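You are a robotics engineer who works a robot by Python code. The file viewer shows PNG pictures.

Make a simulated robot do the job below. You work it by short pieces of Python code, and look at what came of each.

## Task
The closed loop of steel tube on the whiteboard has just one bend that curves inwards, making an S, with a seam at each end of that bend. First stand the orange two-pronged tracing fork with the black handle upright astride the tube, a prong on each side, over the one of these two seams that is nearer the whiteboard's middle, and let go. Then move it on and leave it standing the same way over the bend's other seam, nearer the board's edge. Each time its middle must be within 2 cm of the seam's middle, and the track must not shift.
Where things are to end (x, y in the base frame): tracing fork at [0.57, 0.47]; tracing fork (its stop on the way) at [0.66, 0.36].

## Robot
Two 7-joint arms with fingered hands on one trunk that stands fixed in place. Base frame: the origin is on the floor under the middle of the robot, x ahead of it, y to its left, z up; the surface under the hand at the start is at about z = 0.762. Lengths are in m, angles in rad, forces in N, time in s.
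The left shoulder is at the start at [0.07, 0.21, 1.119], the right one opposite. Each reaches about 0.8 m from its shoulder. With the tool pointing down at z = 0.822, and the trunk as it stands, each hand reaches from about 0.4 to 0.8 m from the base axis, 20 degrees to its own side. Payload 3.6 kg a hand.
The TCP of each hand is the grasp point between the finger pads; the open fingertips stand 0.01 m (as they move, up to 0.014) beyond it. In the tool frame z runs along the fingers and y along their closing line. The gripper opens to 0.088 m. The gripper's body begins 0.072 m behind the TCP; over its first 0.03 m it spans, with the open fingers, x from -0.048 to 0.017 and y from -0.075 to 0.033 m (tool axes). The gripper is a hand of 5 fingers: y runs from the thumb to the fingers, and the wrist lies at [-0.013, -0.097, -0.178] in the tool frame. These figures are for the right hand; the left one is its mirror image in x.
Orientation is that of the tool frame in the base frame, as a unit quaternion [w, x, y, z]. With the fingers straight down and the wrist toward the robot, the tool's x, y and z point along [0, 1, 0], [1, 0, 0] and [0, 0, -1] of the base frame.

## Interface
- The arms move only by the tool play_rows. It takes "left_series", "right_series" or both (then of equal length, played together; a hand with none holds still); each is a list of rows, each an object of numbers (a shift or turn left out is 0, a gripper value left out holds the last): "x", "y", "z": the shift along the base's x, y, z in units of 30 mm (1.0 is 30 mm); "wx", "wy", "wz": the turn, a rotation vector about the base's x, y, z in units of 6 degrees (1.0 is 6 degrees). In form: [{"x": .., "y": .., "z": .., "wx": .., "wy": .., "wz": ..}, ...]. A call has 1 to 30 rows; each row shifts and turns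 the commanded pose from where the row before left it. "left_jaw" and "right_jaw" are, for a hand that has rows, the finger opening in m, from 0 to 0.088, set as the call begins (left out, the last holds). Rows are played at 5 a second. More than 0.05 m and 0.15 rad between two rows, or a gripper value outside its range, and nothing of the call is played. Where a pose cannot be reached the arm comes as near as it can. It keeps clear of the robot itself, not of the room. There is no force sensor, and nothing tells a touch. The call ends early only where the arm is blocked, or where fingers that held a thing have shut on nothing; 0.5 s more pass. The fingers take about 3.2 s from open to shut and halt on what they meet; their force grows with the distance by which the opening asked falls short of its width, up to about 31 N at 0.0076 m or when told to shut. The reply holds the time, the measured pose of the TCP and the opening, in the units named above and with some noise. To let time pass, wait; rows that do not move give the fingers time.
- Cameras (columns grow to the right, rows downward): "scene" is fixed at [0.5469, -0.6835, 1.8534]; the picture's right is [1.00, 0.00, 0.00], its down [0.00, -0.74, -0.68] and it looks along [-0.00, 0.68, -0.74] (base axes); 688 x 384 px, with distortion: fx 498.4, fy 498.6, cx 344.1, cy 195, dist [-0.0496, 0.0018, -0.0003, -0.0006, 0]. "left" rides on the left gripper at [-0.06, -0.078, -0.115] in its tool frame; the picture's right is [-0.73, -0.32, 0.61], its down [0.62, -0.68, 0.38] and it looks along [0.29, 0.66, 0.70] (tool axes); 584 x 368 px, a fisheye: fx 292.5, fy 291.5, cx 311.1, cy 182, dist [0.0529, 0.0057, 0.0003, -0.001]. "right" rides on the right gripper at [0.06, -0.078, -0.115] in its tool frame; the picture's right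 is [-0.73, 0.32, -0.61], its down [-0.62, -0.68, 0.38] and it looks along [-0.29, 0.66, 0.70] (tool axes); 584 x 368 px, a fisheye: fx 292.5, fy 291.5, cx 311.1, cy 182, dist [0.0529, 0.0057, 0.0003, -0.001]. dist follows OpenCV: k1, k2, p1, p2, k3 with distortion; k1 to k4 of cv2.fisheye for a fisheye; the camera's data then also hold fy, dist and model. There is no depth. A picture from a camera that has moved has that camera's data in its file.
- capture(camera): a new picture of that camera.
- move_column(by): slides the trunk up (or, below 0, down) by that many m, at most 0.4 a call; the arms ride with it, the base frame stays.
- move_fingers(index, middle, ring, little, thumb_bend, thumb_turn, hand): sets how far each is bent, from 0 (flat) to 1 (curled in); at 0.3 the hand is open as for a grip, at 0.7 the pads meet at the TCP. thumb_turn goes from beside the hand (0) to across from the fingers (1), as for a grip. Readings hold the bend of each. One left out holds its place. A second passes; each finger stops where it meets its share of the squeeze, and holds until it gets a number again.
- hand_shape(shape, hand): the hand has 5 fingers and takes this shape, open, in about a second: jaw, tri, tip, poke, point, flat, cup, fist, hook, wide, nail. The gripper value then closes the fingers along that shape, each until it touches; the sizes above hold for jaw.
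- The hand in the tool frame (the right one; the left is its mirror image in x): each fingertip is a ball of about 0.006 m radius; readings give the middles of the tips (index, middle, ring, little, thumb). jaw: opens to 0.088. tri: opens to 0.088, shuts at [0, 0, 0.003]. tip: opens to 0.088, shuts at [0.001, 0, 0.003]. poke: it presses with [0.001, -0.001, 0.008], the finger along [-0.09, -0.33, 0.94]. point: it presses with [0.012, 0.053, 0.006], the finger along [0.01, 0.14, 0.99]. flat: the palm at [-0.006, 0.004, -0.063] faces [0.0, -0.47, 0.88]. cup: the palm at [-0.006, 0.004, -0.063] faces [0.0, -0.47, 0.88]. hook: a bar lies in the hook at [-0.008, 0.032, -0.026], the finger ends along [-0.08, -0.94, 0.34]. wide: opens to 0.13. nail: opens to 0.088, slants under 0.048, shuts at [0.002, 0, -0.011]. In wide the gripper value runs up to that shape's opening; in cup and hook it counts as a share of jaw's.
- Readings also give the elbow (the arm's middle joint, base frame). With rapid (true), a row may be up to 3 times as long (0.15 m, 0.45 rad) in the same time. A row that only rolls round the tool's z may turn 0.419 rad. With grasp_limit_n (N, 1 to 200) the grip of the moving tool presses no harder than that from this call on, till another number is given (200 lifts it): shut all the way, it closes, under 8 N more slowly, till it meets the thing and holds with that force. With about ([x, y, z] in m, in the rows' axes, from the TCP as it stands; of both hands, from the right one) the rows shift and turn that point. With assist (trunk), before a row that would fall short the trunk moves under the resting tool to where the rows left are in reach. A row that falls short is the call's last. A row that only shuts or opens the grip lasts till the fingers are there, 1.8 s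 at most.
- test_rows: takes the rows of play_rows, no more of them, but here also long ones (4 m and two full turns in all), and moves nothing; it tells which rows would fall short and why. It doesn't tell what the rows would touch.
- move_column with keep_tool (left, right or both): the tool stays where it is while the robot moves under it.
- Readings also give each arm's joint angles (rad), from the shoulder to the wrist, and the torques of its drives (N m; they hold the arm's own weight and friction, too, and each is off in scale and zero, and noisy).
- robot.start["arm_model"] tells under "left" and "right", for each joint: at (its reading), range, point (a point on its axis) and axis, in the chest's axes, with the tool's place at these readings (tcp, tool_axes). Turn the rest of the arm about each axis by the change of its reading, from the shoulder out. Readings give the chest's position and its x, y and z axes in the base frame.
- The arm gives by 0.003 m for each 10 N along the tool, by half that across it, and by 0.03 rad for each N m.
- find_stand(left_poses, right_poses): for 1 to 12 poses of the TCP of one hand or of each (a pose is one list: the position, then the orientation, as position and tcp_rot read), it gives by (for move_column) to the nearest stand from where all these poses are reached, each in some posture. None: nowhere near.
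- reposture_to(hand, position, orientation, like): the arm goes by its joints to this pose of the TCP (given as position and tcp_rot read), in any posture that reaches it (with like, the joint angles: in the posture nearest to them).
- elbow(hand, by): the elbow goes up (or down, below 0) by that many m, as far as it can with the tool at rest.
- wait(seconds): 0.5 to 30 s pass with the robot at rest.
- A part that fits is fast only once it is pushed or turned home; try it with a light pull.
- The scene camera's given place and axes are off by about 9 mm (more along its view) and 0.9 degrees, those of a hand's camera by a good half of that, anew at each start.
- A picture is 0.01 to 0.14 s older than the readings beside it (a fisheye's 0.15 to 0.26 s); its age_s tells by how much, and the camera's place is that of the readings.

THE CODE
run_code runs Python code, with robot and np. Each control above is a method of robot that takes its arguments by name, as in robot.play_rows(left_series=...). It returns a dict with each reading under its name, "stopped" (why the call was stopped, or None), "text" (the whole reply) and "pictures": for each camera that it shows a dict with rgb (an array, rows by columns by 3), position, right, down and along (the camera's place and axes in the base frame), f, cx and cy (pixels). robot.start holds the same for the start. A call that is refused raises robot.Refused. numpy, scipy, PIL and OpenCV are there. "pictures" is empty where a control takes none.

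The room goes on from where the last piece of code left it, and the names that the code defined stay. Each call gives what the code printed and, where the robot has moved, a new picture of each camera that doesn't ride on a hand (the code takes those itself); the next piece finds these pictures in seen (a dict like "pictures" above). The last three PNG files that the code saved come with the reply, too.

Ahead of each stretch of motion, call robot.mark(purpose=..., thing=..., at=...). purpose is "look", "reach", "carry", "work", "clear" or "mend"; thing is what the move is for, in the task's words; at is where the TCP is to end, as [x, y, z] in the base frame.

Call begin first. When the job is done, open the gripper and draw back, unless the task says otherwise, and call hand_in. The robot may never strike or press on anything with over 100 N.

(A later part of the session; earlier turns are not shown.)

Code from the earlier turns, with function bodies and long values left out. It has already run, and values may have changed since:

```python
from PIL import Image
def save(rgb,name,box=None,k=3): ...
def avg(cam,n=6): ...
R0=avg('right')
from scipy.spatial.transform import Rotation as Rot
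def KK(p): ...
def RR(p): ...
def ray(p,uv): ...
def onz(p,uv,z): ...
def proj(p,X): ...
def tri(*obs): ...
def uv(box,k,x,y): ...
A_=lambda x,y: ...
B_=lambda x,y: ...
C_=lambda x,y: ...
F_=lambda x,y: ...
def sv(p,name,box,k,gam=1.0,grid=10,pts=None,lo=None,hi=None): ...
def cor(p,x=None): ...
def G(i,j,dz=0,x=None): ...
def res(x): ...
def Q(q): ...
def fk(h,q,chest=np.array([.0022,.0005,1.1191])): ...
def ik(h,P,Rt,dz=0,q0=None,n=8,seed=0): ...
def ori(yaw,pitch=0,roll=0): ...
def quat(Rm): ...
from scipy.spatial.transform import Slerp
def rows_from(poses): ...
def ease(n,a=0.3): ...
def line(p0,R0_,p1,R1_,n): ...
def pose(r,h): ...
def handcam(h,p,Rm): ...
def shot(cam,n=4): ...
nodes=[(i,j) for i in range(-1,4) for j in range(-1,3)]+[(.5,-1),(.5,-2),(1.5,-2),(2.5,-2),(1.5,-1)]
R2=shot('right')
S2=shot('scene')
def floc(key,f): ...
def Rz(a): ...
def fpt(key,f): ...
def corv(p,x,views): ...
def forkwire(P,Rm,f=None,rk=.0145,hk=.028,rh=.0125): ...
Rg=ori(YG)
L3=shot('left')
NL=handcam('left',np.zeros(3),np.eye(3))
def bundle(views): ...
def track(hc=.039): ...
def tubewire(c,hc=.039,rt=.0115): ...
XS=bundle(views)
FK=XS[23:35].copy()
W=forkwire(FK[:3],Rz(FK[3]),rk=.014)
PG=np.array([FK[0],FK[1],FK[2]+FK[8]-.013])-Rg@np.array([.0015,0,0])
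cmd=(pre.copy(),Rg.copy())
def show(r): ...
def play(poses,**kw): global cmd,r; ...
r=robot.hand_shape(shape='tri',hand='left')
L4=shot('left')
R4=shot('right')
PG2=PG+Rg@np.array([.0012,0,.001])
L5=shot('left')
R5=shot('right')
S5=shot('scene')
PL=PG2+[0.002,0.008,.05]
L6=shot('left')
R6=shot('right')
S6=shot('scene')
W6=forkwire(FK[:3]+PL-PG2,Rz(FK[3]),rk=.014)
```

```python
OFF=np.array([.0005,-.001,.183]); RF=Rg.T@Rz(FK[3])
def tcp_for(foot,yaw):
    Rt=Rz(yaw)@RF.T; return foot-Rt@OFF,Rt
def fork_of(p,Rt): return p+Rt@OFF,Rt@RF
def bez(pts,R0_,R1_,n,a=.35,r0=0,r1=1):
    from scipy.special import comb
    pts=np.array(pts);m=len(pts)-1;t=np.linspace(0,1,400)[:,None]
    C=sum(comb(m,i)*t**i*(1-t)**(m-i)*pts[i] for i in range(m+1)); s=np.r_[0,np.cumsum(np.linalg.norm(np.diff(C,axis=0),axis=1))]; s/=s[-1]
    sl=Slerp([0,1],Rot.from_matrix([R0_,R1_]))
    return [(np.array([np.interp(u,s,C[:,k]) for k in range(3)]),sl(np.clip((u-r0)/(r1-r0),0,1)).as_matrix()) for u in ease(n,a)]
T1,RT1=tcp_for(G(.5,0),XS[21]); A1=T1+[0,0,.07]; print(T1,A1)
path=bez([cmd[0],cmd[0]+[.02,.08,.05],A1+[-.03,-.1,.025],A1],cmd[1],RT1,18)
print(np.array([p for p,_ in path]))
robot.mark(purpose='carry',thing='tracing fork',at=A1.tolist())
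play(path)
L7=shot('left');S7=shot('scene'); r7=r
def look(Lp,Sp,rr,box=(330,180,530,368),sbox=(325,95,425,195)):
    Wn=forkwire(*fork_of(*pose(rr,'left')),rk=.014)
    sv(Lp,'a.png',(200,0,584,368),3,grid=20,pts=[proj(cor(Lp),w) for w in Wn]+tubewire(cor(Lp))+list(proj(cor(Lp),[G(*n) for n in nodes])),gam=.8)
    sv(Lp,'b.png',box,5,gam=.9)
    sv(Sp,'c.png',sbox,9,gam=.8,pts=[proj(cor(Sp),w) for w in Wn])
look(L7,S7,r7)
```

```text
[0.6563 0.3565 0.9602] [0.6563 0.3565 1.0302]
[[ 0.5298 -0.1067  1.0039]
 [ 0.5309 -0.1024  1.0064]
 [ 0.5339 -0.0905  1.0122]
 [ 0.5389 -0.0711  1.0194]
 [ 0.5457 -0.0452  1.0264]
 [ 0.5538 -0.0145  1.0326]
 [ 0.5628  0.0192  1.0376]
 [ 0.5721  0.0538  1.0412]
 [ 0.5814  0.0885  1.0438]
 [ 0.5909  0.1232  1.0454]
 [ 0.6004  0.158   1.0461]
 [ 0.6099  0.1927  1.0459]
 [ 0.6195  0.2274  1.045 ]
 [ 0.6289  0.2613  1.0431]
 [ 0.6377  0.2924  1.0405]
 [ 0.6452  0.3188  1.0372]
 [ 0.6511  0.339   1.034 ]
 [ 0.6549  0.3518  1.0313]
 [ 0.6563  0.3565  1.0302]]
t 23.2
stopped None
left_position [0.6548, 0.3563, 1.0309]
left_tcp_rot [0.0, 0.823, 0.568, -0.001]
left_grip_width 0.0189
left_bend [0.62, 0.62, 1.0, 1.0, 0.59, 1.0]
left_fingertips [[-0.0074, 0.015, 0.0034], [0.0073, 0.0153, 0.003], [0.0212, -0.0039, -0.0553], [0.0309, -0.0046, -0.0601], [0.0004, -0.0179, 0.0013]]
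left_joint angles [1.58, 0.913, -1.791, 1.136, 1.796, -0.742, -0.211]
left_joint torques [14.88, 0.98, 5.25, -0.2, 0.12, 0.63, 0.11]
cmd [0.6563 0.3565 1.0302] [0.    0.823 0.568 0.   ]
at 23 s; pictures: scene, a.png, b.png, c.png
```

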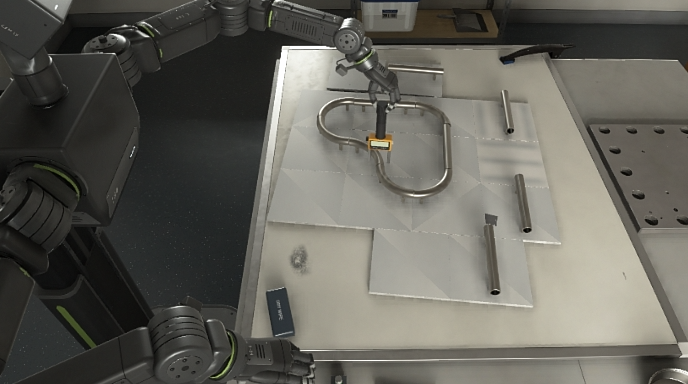

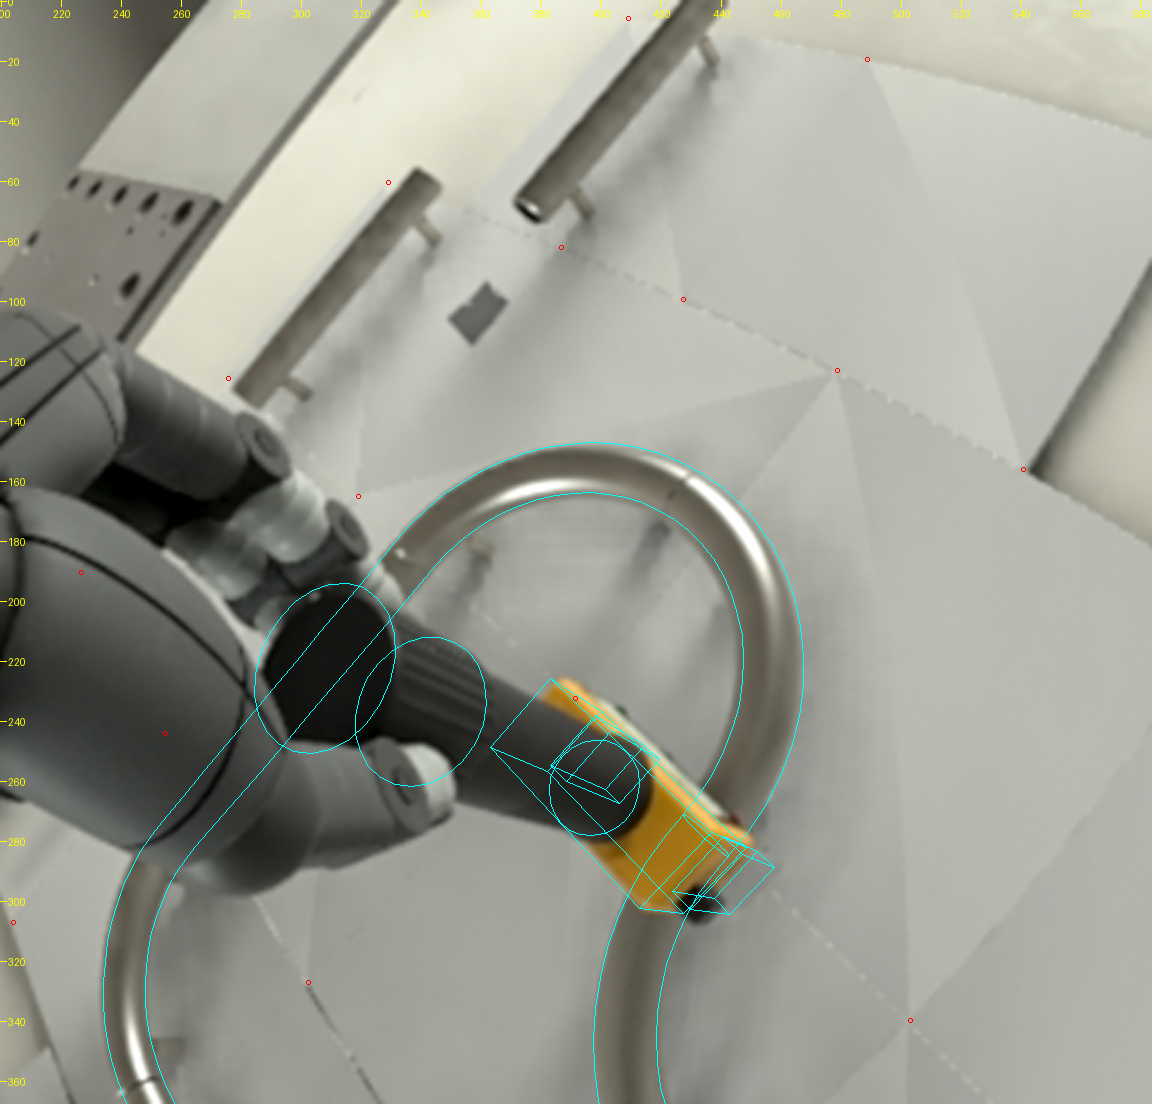

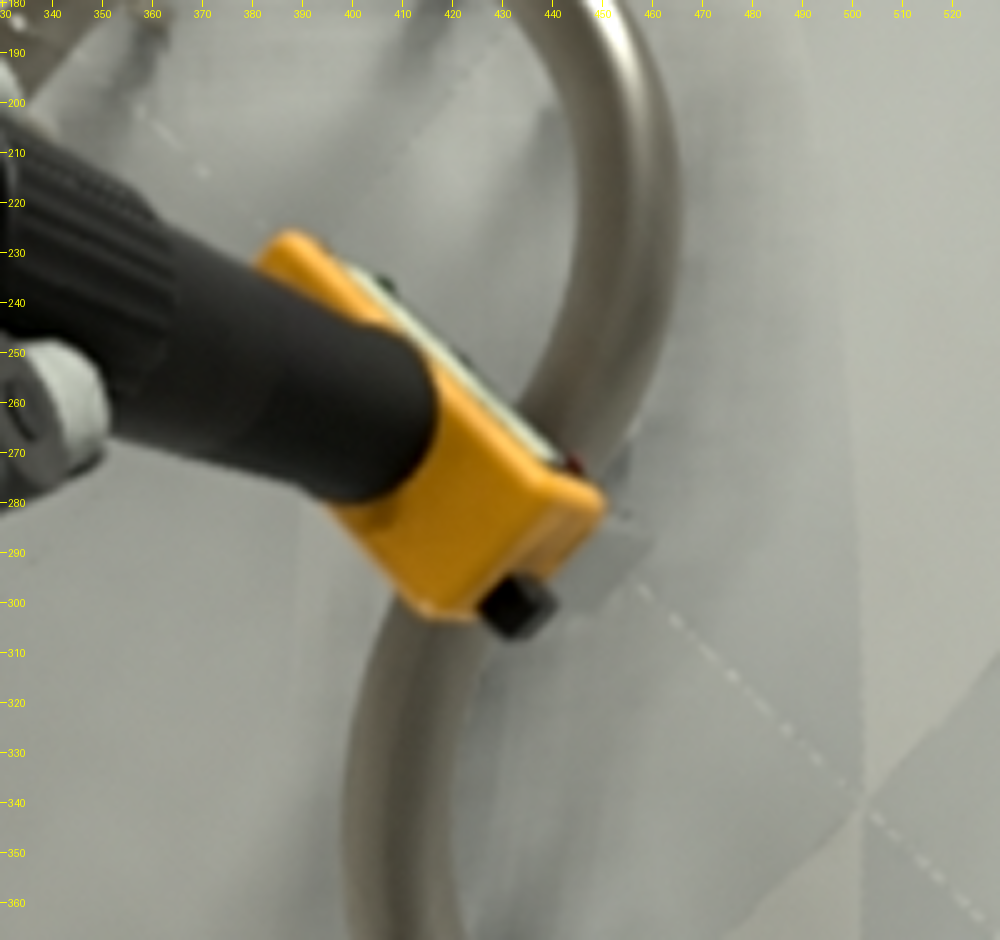

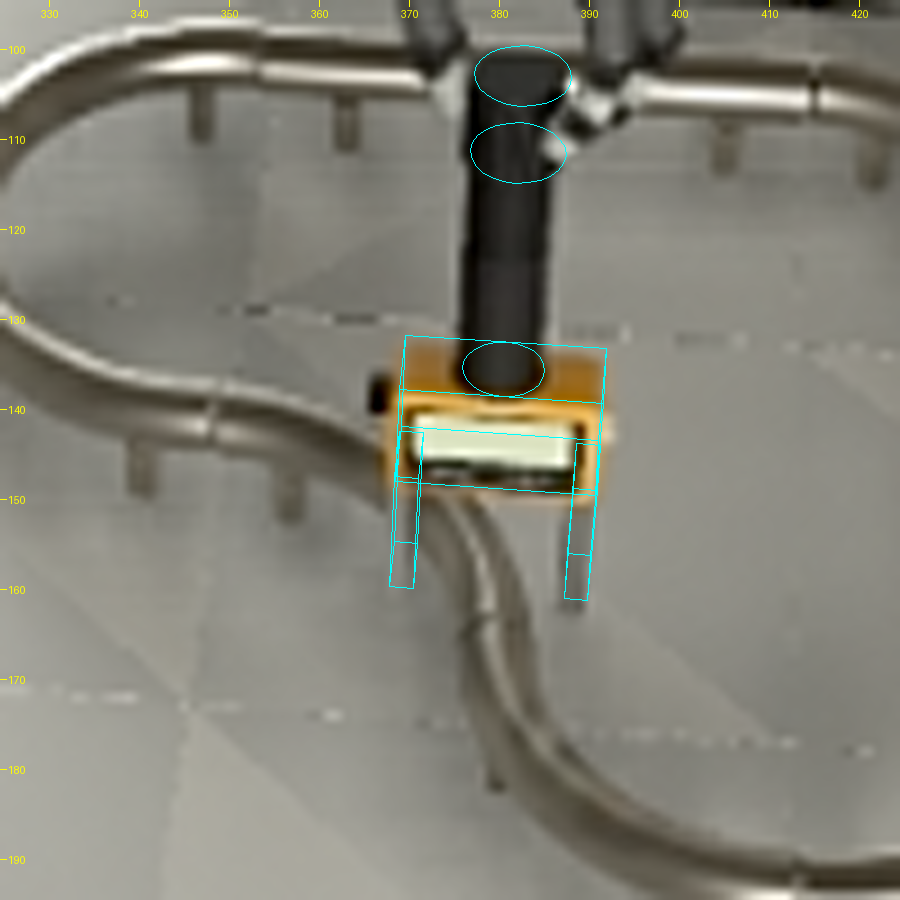

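```python
ims=[]
for p in (L4,L6,L7):
    sv(p,'t.png',(275,185,470,315),5,gam=.6,lo=0,hi=255); ims.append(np.array(Image.open('t.png')))
Image.fromarray(ims[0]).save('a.png');Image.fromarray(ims[1]).save('b.png');Image.fromarray(ims[2]).save('c.png')
def orange(p,box=(370,210,470,320)):
    a=p['rgb'][box[1]:box[3],box[0]:box[2]]; m=np.clip((a[...,0]-a[...,2]-35)/40,0,1)
    v,u=np.mgrid[box[1]:box[3],box[0]:box[2]]; out=[]
    for mm in (m*(v<244),m*(v>275)): out.append([(mm*u).sum()/mm.sum(),(mm*v).sum()/mm.sum(),mm.sum()])
    return np.array(out)
for p in (L4,L5,L6,L7): print(orange(p).round(1).tolist())
```

```text
[[390.1, 234.9, 201.7], [418.8, 285.9, 862.9]]
[[390.1, 235.0, 207.3], [419.5, 286.4, 888.7]]
[[390.7, 235.6, 204.8], [420.7, 286.9, 924.8]]
[[393.5, 234.9, 226.1], [423.5, 286.6, 926.4]]
at 23 s; pictures: a.png, b.png, c.png
```

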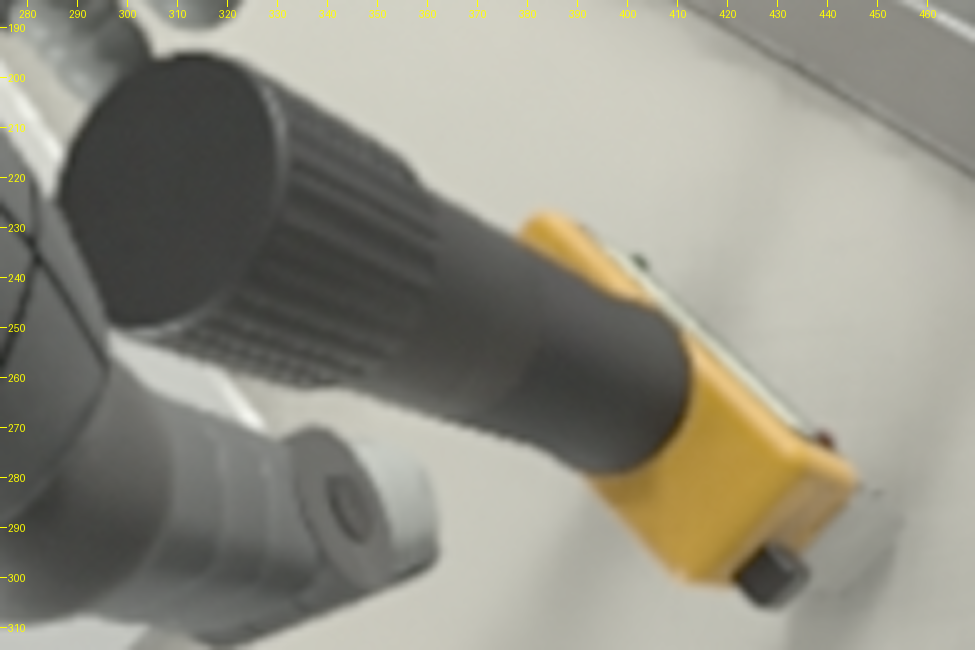

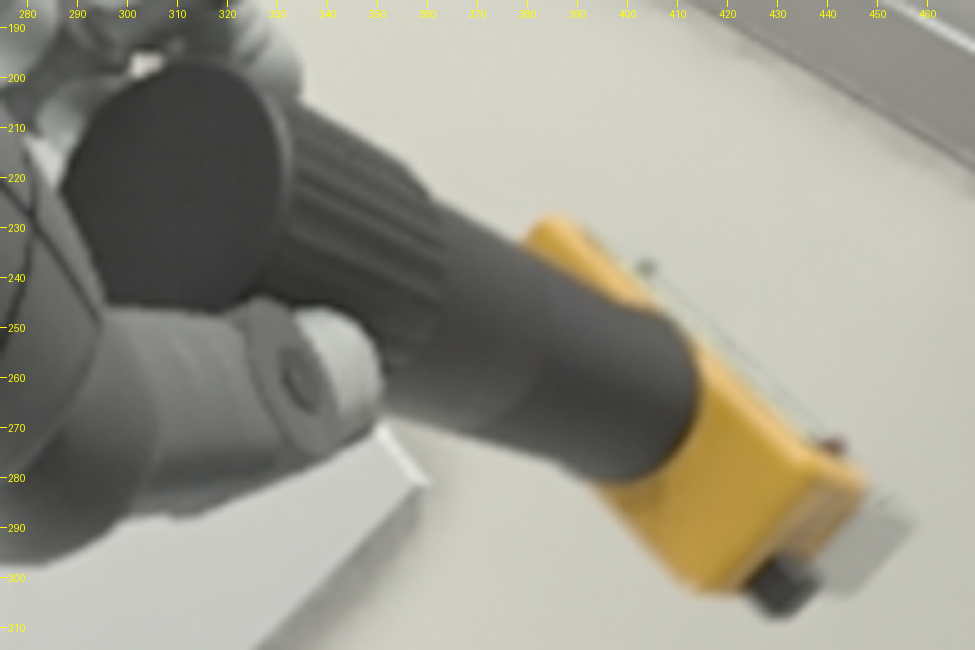

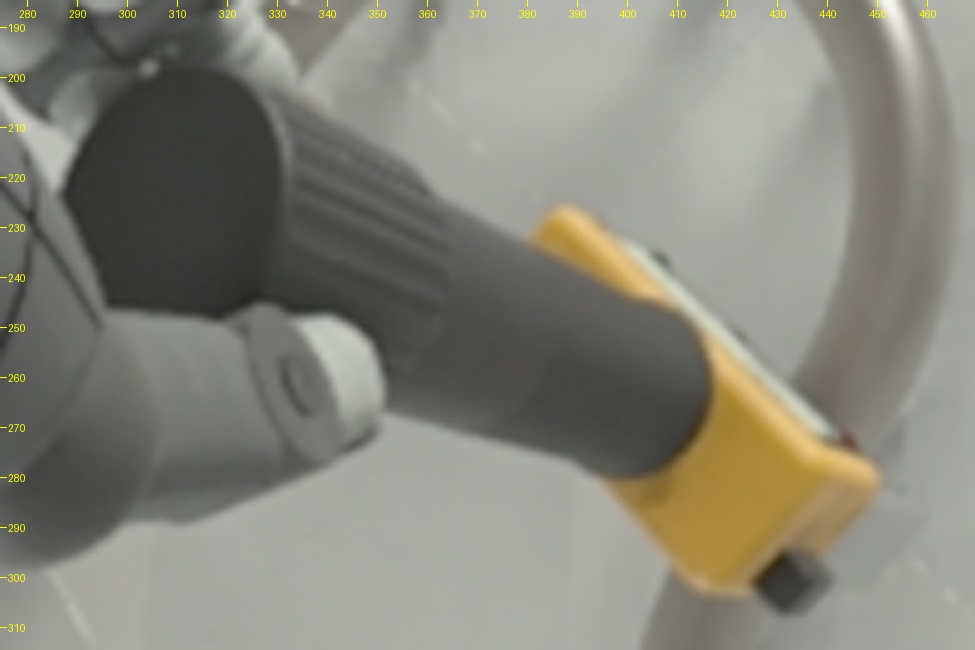

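```python
NLc=cor(NL)
def tool_of(p):
    Rt=RR(p)@np.linalg.inv(RR(NL)); Rt=Rot.from_matrix(Rt).as_matrix(); return p['position']-Rt@NL['position'],Rt
p4,Rt4=tool_of(L4)
foot4=Rt4.T@(FK[:3]-p4); RF4=Rt4.T@Rz(FK[3]); print(p4,foot4,RF4[:,2])
foot4=foot4+[-.0012,.0003,0]
def inhand(dtop,dbody,zfoot=.183):
    out=[]
    for h,d in ((FK[8],dtop),(.078,dbody)):
        X=foot4+RF4[:,2]*h; u=proj(NLc,X)[0]+d
        out.append(onz(NLc,u,X[2]+zfoot-foot4[2]))
    ax=out[0]-out[1];ax/=np.linalg.norm(ax)
    Rn=Rot.from_rotvec(np.cross(RF4[:,2],ax)).as_matrix()@RF4
    return out[0]-ax*FK[8],Rn
print('L6',inhand((.9,1.6),(1.3,1.1)))
OFF,RF=inhand((.6,2.8),(4,.4)); print(OFF,RF)
T1,RT1=tcp_for(G(.5,0)+[.0008,0,0],XS[21]); print(T1,quat(RT1))
B1=T1+[0,0,.005]
path=bez([cmd[0],[B1[0],B1[1],cmd[0][2]-.01],[B1[0],B1[1],cmd[0][2]-.02],B1],cmd[1],RT1,10,r1=.35)
print(np.array([fork_of(*p)[0] for p in path]))
robot.mark(purpose='carry',thing='tracing fork',at=T1.tolist())
play(path)
L8=shot('left');S8=shot('scene'); r8=r
print(orange(L8).round(1).tolist())
look(L8,S8,r8)
```

```text
[ 0.5282 -0.1161  0.9559] [ 0.0014 -0.0004  0.185 ] [ 0.0004 -0.0025 -1.    ]
L6 (array([-0.0006, -0.0019,  0.183 ]), array([[ 0.2528,  0.9675, -0.0014],
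       [ 0.9675, -0.2528, -0.0067],
       [-0.0069,  0.0003, -1.    ]]))
[-0.0045 -0.0029  0.183 ] [[ 0.2528  0.9673  0.02  ]
 [ 0.9675 -0.2527 -0.0038]
 [ 0.0014  0.0203 -0.9998]]
[0.66   0.3568 0.9602] [-0.007241406261624838, 0.8239406445565297, 0.566584456932519, 0.007171432604930796]
[[0.652  0.3534 0.8472]
 [0.6527 0.3538 0.8453]
 [0.6542 0.3547 0.84  ]
 [0.6554 0.3561 0.8322]
 [0.656  0.3573 0.8236]
 [0.6562 0.3573 0.8149]
 [0.6563 0.3573 0.8062]
 [0.6563 0.3573 0.7975]
 [0.6563 0.3573 0.7897]
 [0.6563 0.3573 0.7842]
 [0.6563 0.3573 0.7822]]
t 25.9
stopped None
left_position [0.6613, 0.3565, 0.9653]
left_tcp_rot [-0.006, 0.824, 0.566, 0.007]
left_grip_width 0.0188
left_bend [0.62, 0.62, 1.0, 1.0, 0.59, 1.0]
left_fingertips [[-0.0074, 0.015, 0.0034], [0.0073, 0.0153, 0.003], [0.0212, -0.0039, -0.0553], [0.0309, -0.0046, -0.0601], [0.0004, -0.0179, 0.0013]]
left_joint angles [1.447, 0.846, -1.801, 1.03, 1.841, -0.62, -0.304]
left_joint torques [14.21, 1.35, 4.88, -0.41, 0.14, 0.73, 0.11]
cmd [0.66   0.3568 0.9652] [-0.007  0.824  0.567  0.007]
[[393.4, 234.9, 230.6], [423.5, 286.6, 956.5]]
at 26 s; pictures: scene, a.png, b.png, c.png
```

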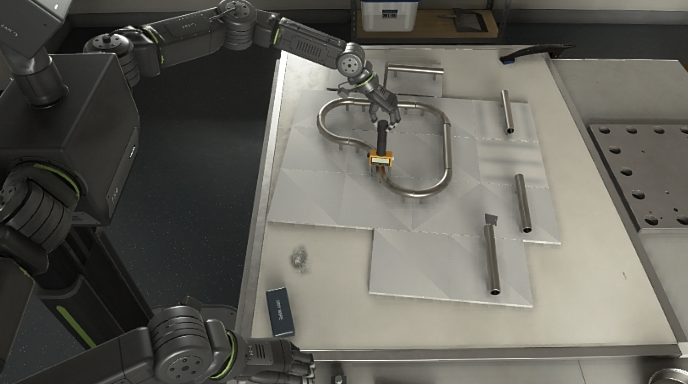

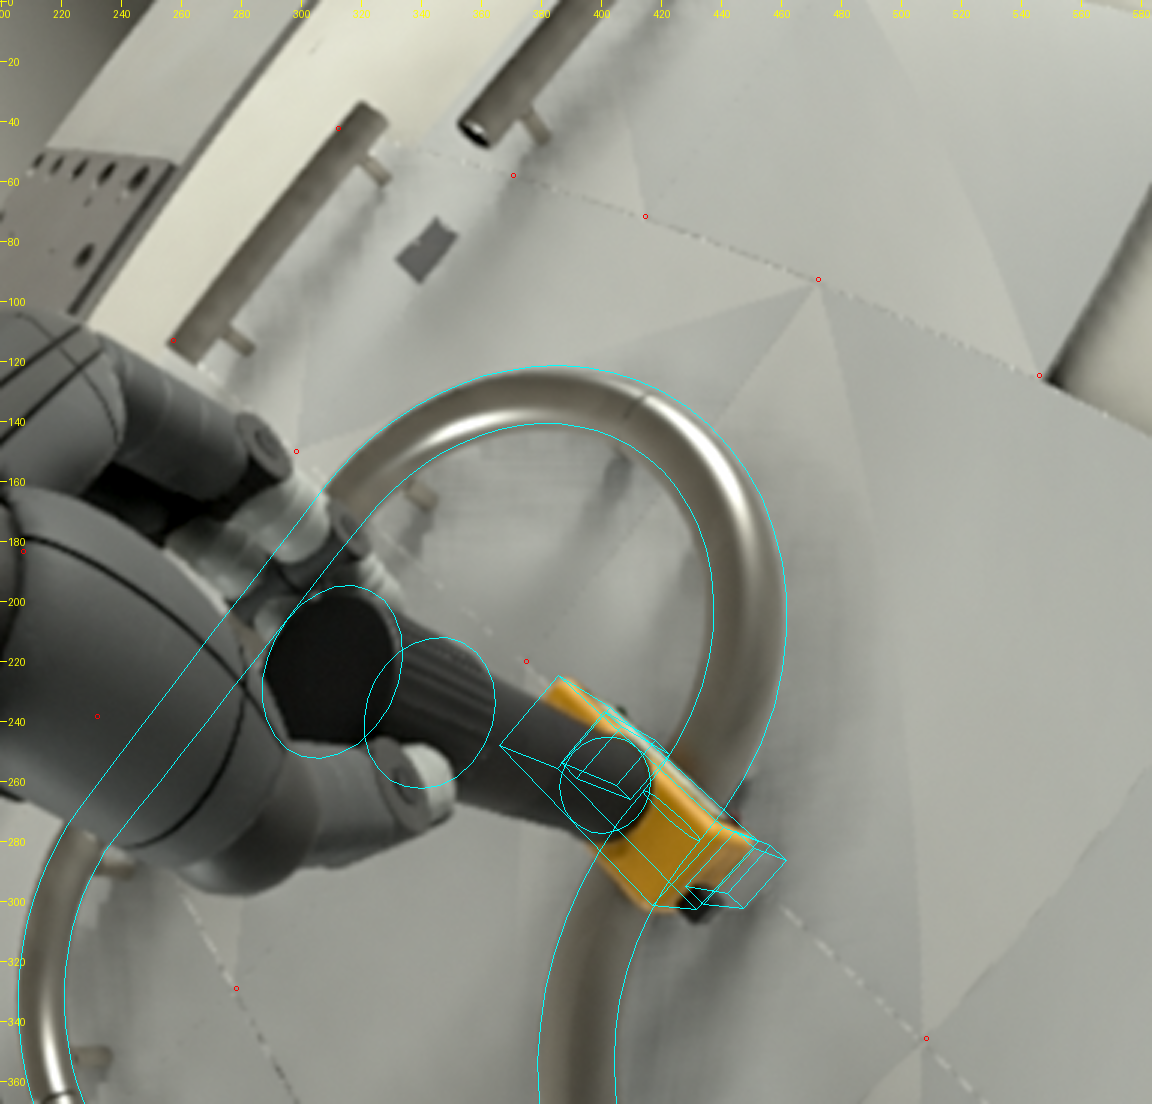

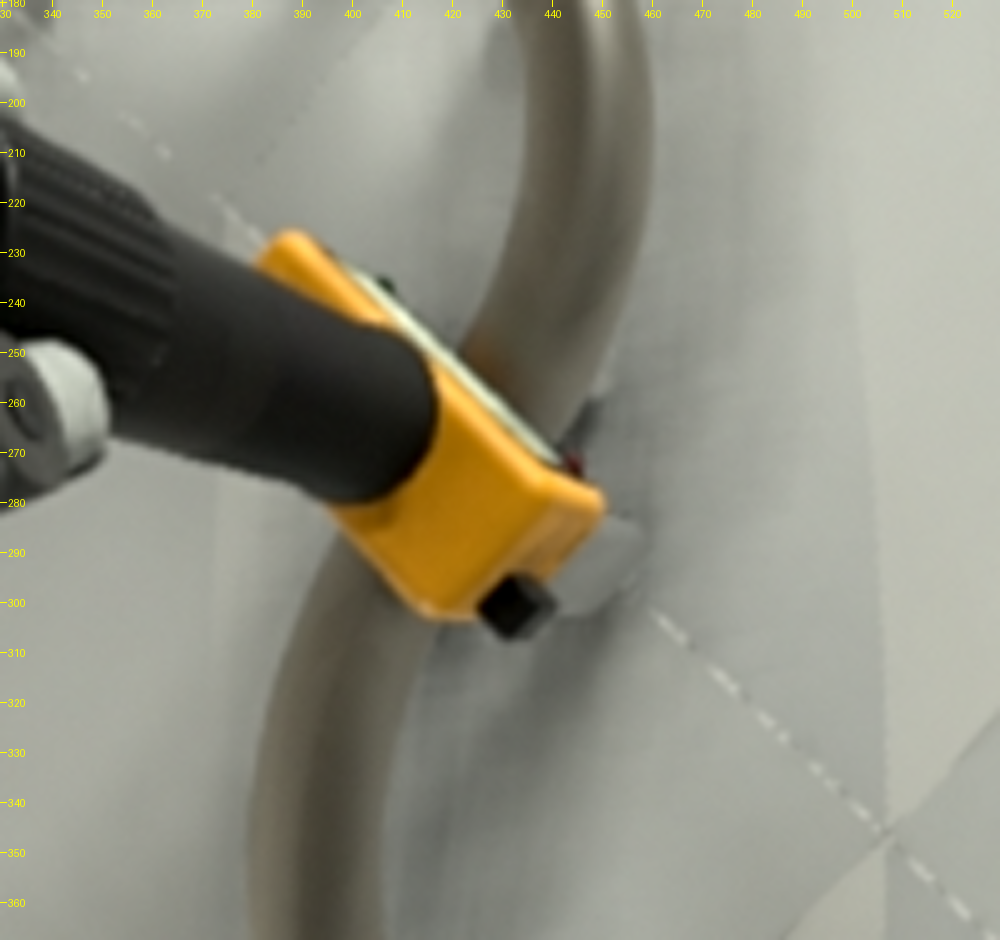

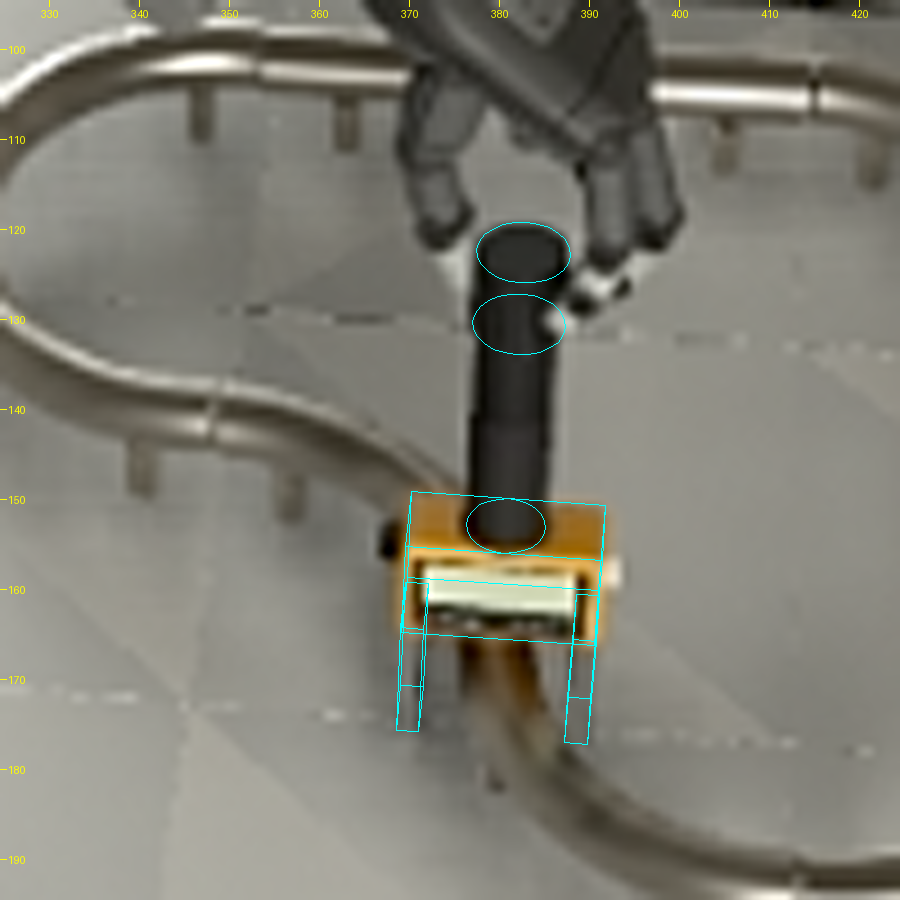

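```python
robot.mark(purpose='carry',thing='tracing fork',at=(T1+[0,0,-.001]).tolist())
play(line(*cmd,T1+[0,0,-.001],RT1,4))
L9=shot('left');S9=shot('scene'); r9=r
print(orange(L9).round(1).tolist(),tool_of(L8)[0],tool_of(L9)[0])
look(L9,S9,r9)
```

```text
t 26.9
stopped None
left_position [0.6606, 0.3556, 0.9637]
left_tcp_rot [-0.005, 0.824, 0.566, 0.007]
left_grip_width 0.0191
left_bend [0.62, 0.62, 1.0, 1.0, 0.59, 1.0]
left_fingertips [[-0.0074, 0.015, 0.0034], [0.0073, 0.0153, 0.003], [0.0212, -0.0039, -0.0553], [0.0309, -0.0046, -0.0601], [0.0003, -0.0186, 0.0014]]
left_joint angles [1.436, 0.84, -1.794, 1.019, 1.843, -0.614, -0.309]
left_joint torques [10.41, 0.96, 2.79, -0.21, 0.19, -0.03, 0.03]
cmd [0.66   0.3568 0.9592] [-0.007  0.824  0.567  0.007]
[[392.1, 235.6, 207.1], [422.6, 287.6, 985.6]] [0.6613 0.3577 0.9662] [0.661  0.3554 0.9635]
at 27 s; pictures: scene, a.png, b.png, c.png
```

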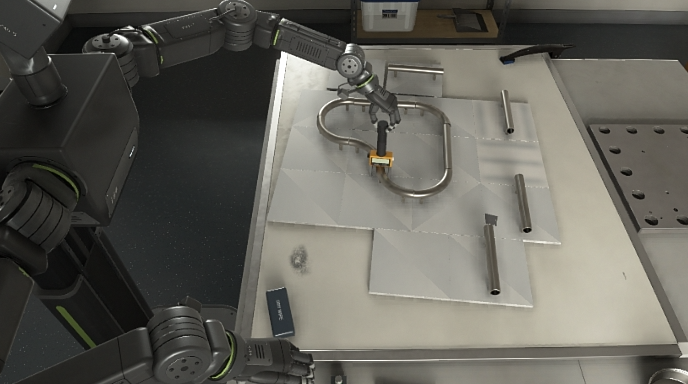

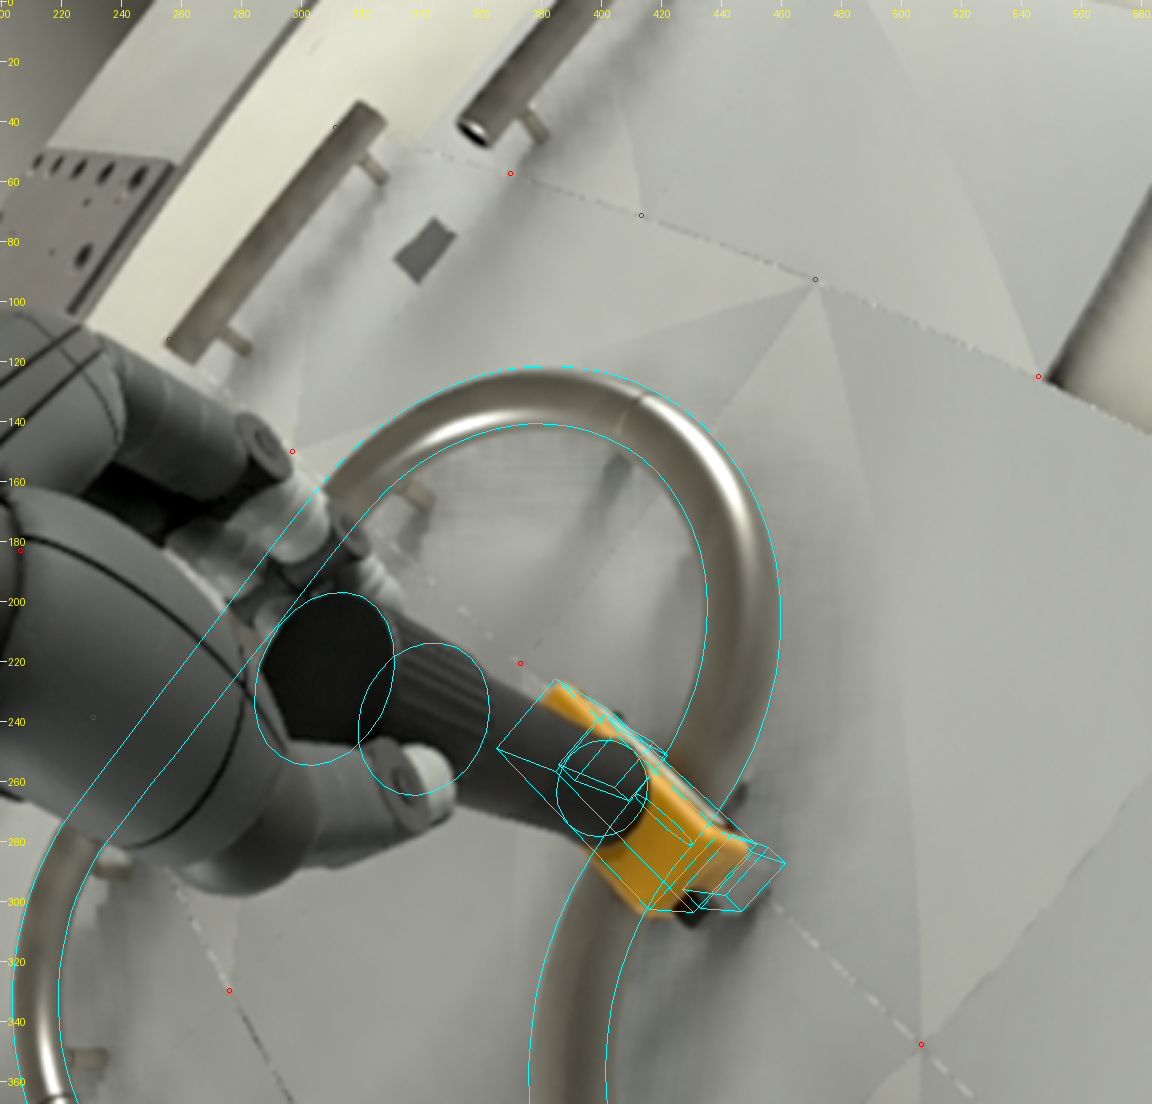

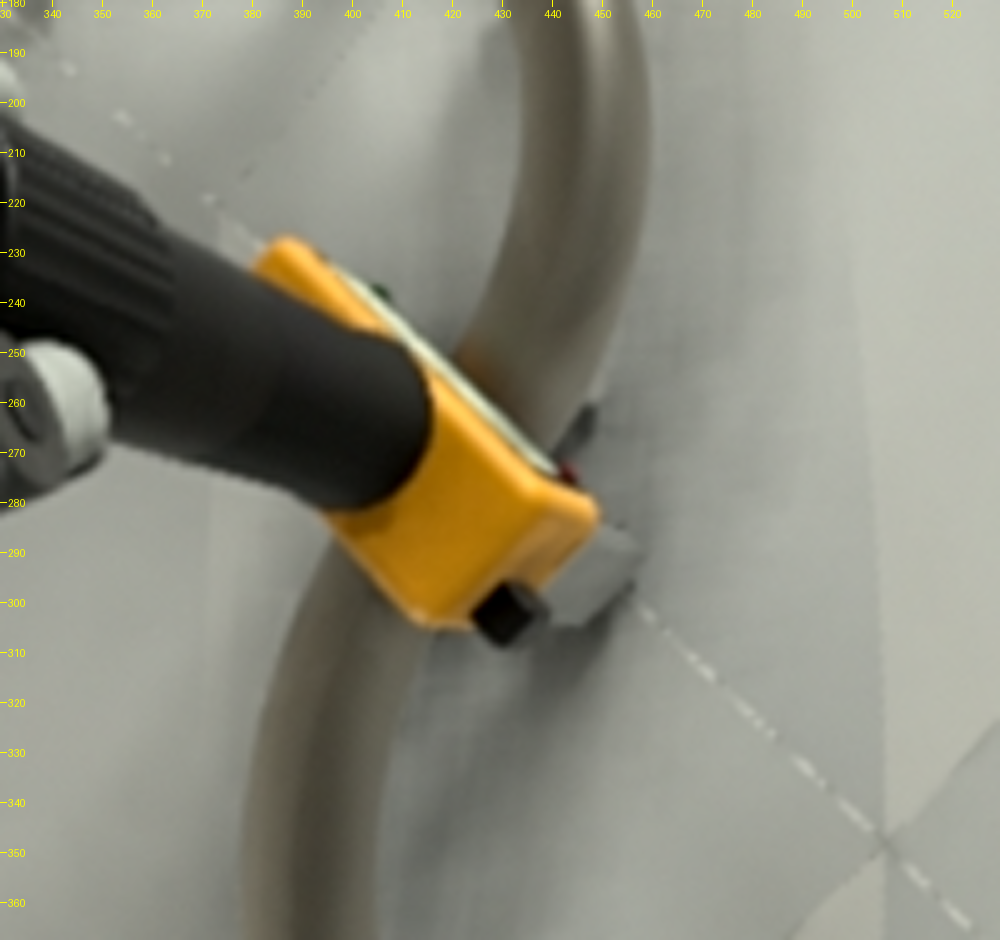

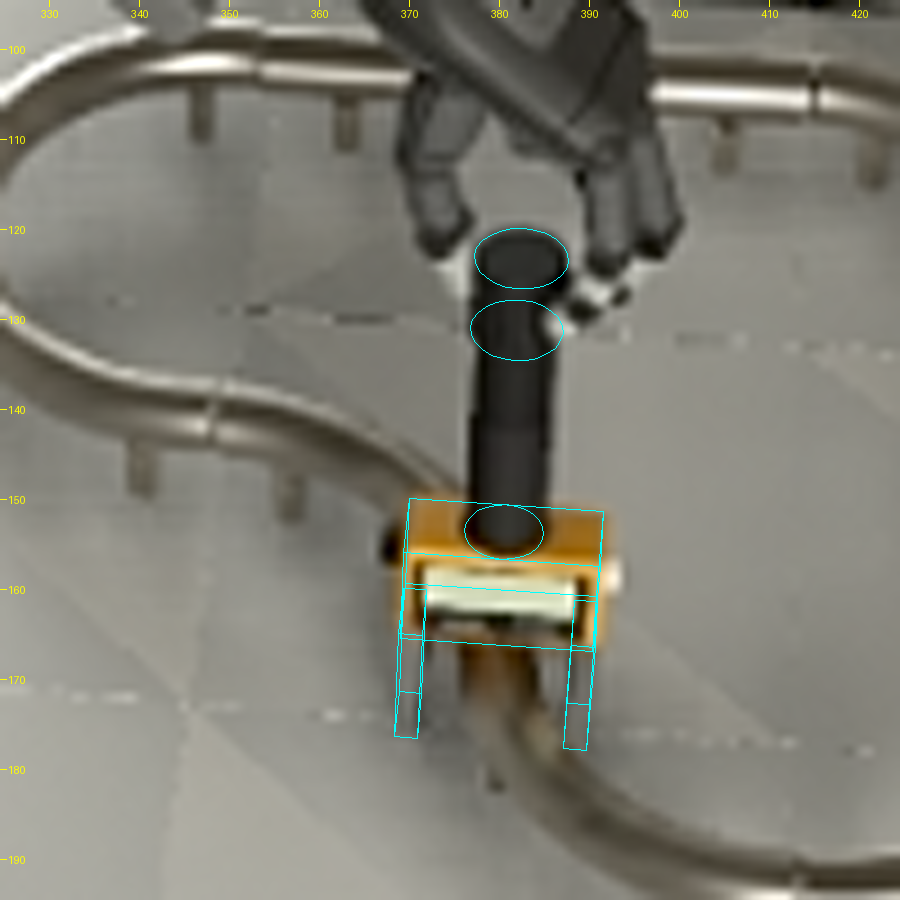

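```python
from scipy.ndimage import map_coordinates
def samp(p,X):
    u=proj(cor(p),X.reshape(-1,3)); return np.stack([map_coordinates(p['rgb'][...,c],[u[:,1],u[:,0]],order=3) for c in range(3)],-1).reshape(X.shape)
zs=np.arange(.012,-.0241,-.001)
print(zs*1000)
for nm,p,i0,i1,j in (('R2',R2,.6,1.2,-2),('R4',R4,.6,1.2,-2),('S2',S2,.6,2.3,-2),('S2',S2,-.9,.4,-1),('R0',R0,0,.4,-1),('L3',L3,.55,.9,-2)):
    X=np.array([[G(i,j,z) for i in np.linspace(i0,i1,150)] for z in zs]); print(nm,samp(p,X).mean((1,2)).round().astype(int).tolist())
def ortho(p,c,yaw):
    g=np.arange(-.07,.07,.00025); xx,yy=np.meshgrid(g-.02,-g+.02); X=c+np.stack([xx,yy,0*xx],-1)@Rz(yaw).T; a=samp(p,X); m=np.median(a[:,:60]); return np.clip((a/m-.4)/.7,0,1)*255
o=[ortho(L4,FK[:3],FK[3]),ortho(L8,G(.5,0),XS[21]),ortho(L9,G(.5,0),XS[21])]
Image.fromarray(np.hstack(o).astype(np.uint8)).save('a.png')
S9=shot('scene',12)
sv(S9,'b.png',(360,145,400,190),24,lo=40,hi=170)
sv(S7,'c.png',(360,128,400,173),24,lo=40,hi=170)
```

```text
[ 12.  11.  10.   9.   8.   7.   6.   5.   4.   3.   2.   1.  -0.  -1.
  -2.  -3.  -4.  -5.  -6.  -7.  -8.  -9. -10. -11. -12. -13. -14. -15.
 -16. -17. -18. -19. -20. -21. -22. -23. -24.]
R2 [155, 154, 154, 154, 154, 154, 154, 155, 156, 159, 163, 167, 172, 175, 178, 178, 176, 172, 166, 157, 148, 139, 132, 127, 125, 124, 125, 127, 128, 129, 130, 131, 131, 132, 132, 133, 134]
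R4 [150, 150, 150, 150, 150, 150, 151, 152, 155, 160, 164, 169, 173, 175, 176, 174, 170, 163, 154, 145, 136, 128, 124, 121, 121, 122, 123, 124, 126, 126, 127, 128, 128, 129, 130, 130, 131]
S2 [168, 169, 169, 169, 169, 168, 168, 167, 166, 167, 169, 173, 179, 186, 193, 201, 206, 209, 208, 202, 194, 182, 170, 158, 148, 141, 137, 136, 137, 140, 142, 144, 146, 147, 147, 147, 147]
S2 [151, 151, 151, 151, 151, 151, 151, 151, 152, 152, 153, 154, 156, 157, 159, 160, 160, 157, 152, 145, 136, 126, 118, 111, 108, 107, 108, 110, 113, 115, 116, 117, 117, 117, 118, 118, 119]
R0 [136, 136, 136, 136, 136, 135, 135, 135, 135, 135, 136, 138, 142, 146, 151, 156, 160, 162, 162, 160, 155, 148, 139, 129, 119, 111, 105, 101, 99, 99, 100, 102, 103, 104, 105, 106, 107]
L3 [173, 172, 172, 172, 172, 172, 173, 174, 176, 178, 181, 184, 188, 191, 194, 196, 197, 197, 196, 192, 188, 183, 176, 170, 163, 156, 151, 146, 142, 139, 138, 137, 137, 137, 138, 139, 140]
at 27 s; pictures: a.png, b.png, c.png
```

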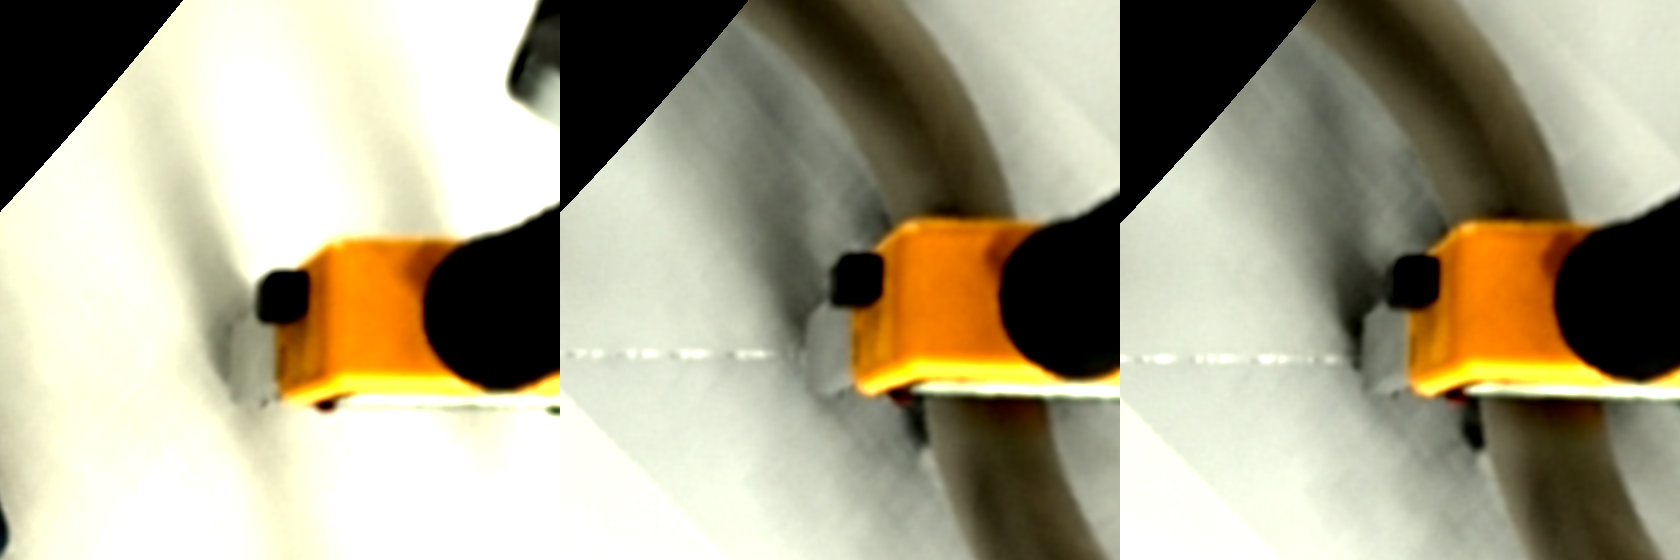

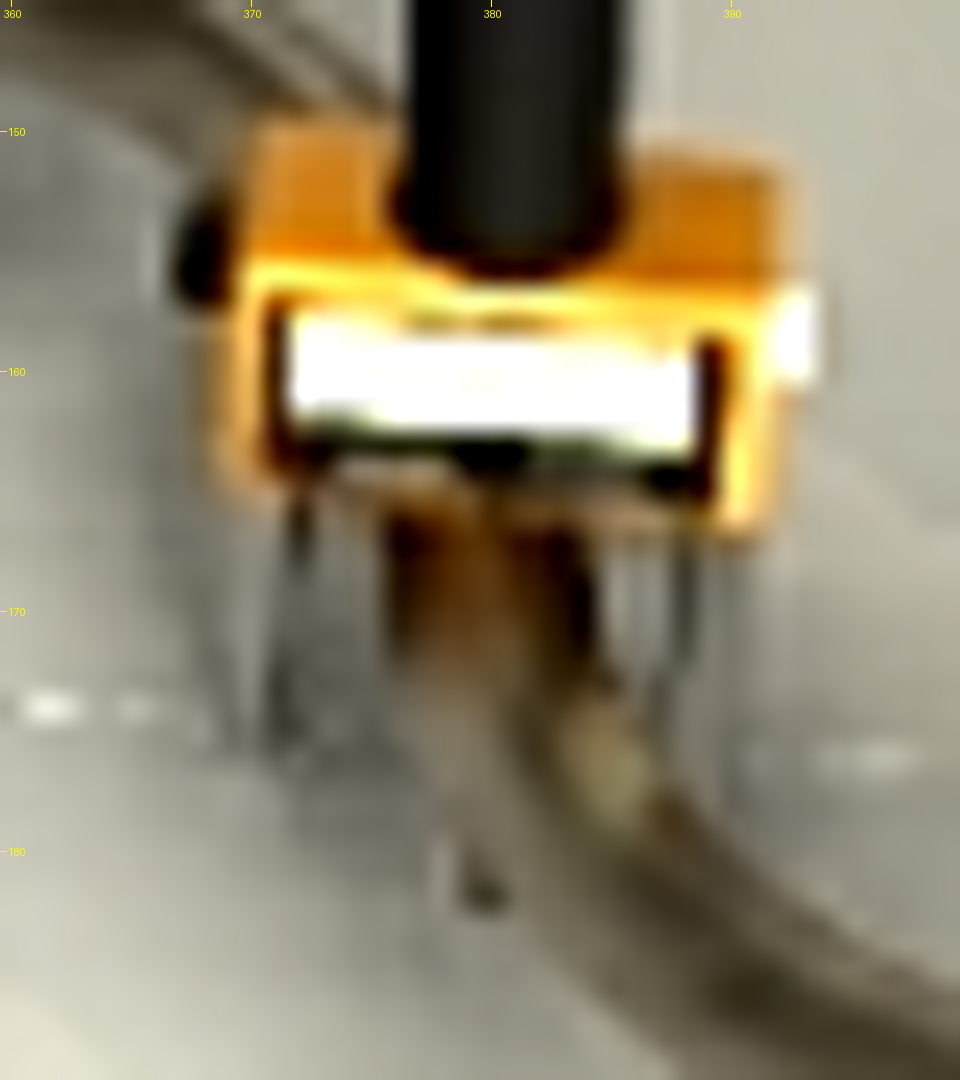

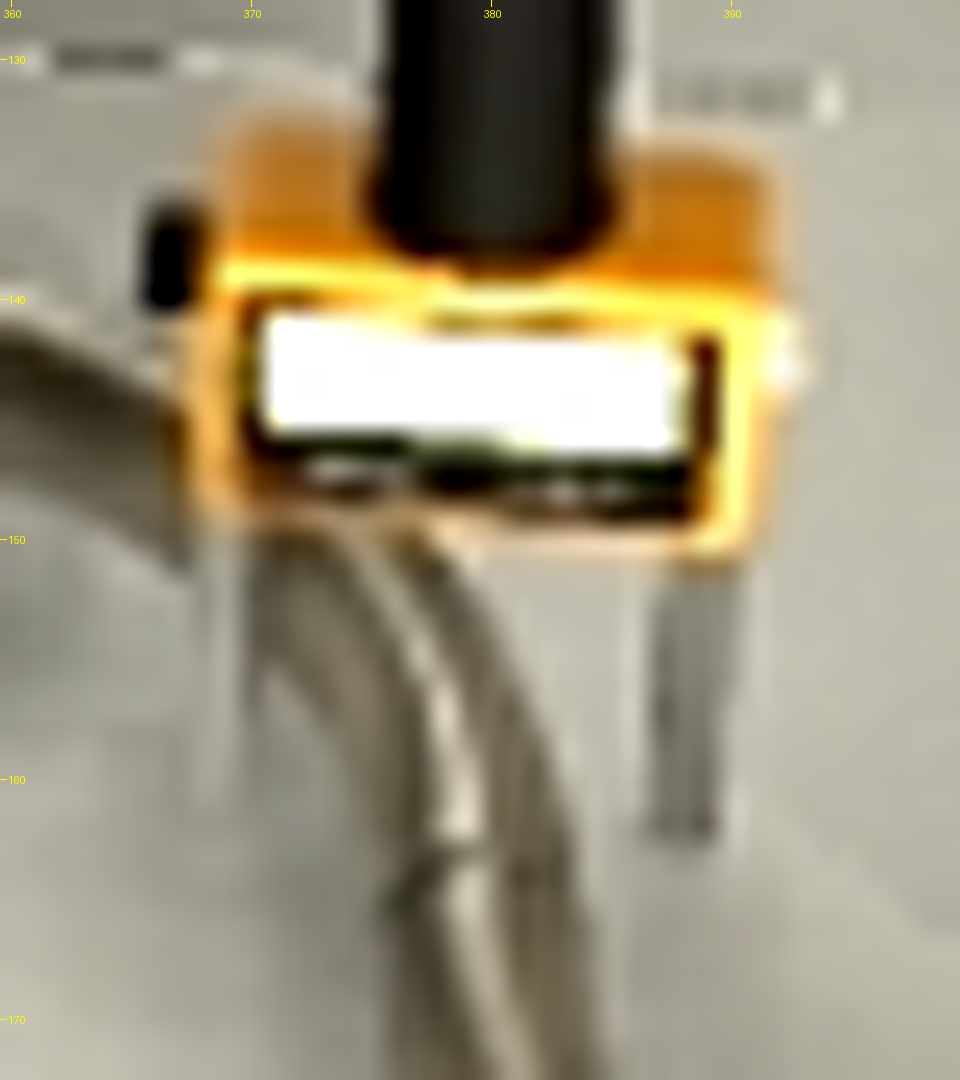

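```python
P=cmd[0]+[0,0,.0037]
robot.mark(purpose='clear',thing='tracing fork',at=P.tolist())
play([cmd,(P,cmd[1])])
play([cmd]*9,left_jaw=.08)
r=robot.wait(seconds=2); show(r)
L10=shot('left',6);S10=shot('scene',8); r10=r
print(tool_of(L10)[0],orange(L10).round(1).tolist())
Wn=forkwire(G(.5,0,.003),Rz(XS[21]),rk=.014)
sv(L10,'a.png',(200,0,584,368),3,grid=20,pts=[proj(cor(L10),w) for w in Wn]+tubewire(cor(L10))+list(proj(cor(L10),[G(*n) for n in nodes])),gam=.8)
sv(L10,'b.png',(275,185,470,315),5,gam=.6,lo=0,hi=255)
sv(S10,'c.png',(325,95,425,195),9,gam=.8,pts=[proj(cor(S10),w) for w in Wn])
```

```text
t 27.4
stopped None
left_position [0.6604, 0.3561, 0.9638]
left_tcp_rot [-0.006, 0.825, 0.565, 0.006]
left_grip_width 0.0189
left_bend [0.62, 0.62, 1.0, 1.0, 0.58, 1.0]
left_fingertips [[-0.0074, 0.015, 0.0034], [0.0073, 0.0153, 0.003], [0.0212, -0.0039, -0.0553], [0.0309, -0.0046, -0.0601], [-0.0014, -0.0193, 0.0019]]
left_joint angles [1.438, 0.843, -1.794, 1.026, 1.84, -0.616, -0.307]
left_joint torques [13.15, 2.16, 3.63, 0.34, 0.1, 0.18, 0.1]
cmd [0.66   0.3568 0.9629] [-0.007  0.824  0.567  0.007]
t 30.4
stopped None
left_position [0.6594, 0.3561, 0.9628]
left_tcp_rot [-0.006, 0.825, 0.565, 0.006]
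left_grip_width 0.081
left_bend [0.33, 0.33, 0.95, 0.97, 0.33, 0.98]
left_fingertips [[-0.0067, 0.0466, 0.0038], [0.0065, 0.0456, 0.0037], [0.0213, -0.0059, -0.0467], [0.0306, -0.0073, -0.0528], [0.0001, -0.047, 0.002]]
left_joint angles [1.436, 0.843, -1.794, 1.023, 1.84, -0.616, -0.307]
left_joint torques [13.67, 1.83, 4.27, -0.56, 0.14, 0.38, 0.07]
cmd [0.66   0.3568 0.9629] [-0.007  0.824  0.567  0.007]
t 32.4
stopped None
left_position [0.6594, 0.3561, 0.9628]
left_tcp_rot [-0.006, 0.825, 0.565, 0.006]
left_grip_width 0.081
left_bend [0.33, 0.33, 0.95, 0.97, 0.33, 0.98]
left_fingertips [[-0.0067, 0.0466, 0.0038], [0.0065, 0.0456, 0.0037], [0.0213, -0.0059, -0.0467], [0.0306, -0.0073, -0.0528], [0.0001, -0.047, 0.002]]
left_joint angles [1.436, 0.843, -1.794, 1.023, 1.84, -0.616, -0.307]
left_joint torques [13.64, 1.82, 4.39, -0.37, 0.15, 0.43, 0.06]
[0.6611 0.3565 0.9637] [[391.0, 234.7, 210.2], [421.3, 286.2, 934.0]]
at 32 s; pictures: scene, a.png, b.png, c.png
```

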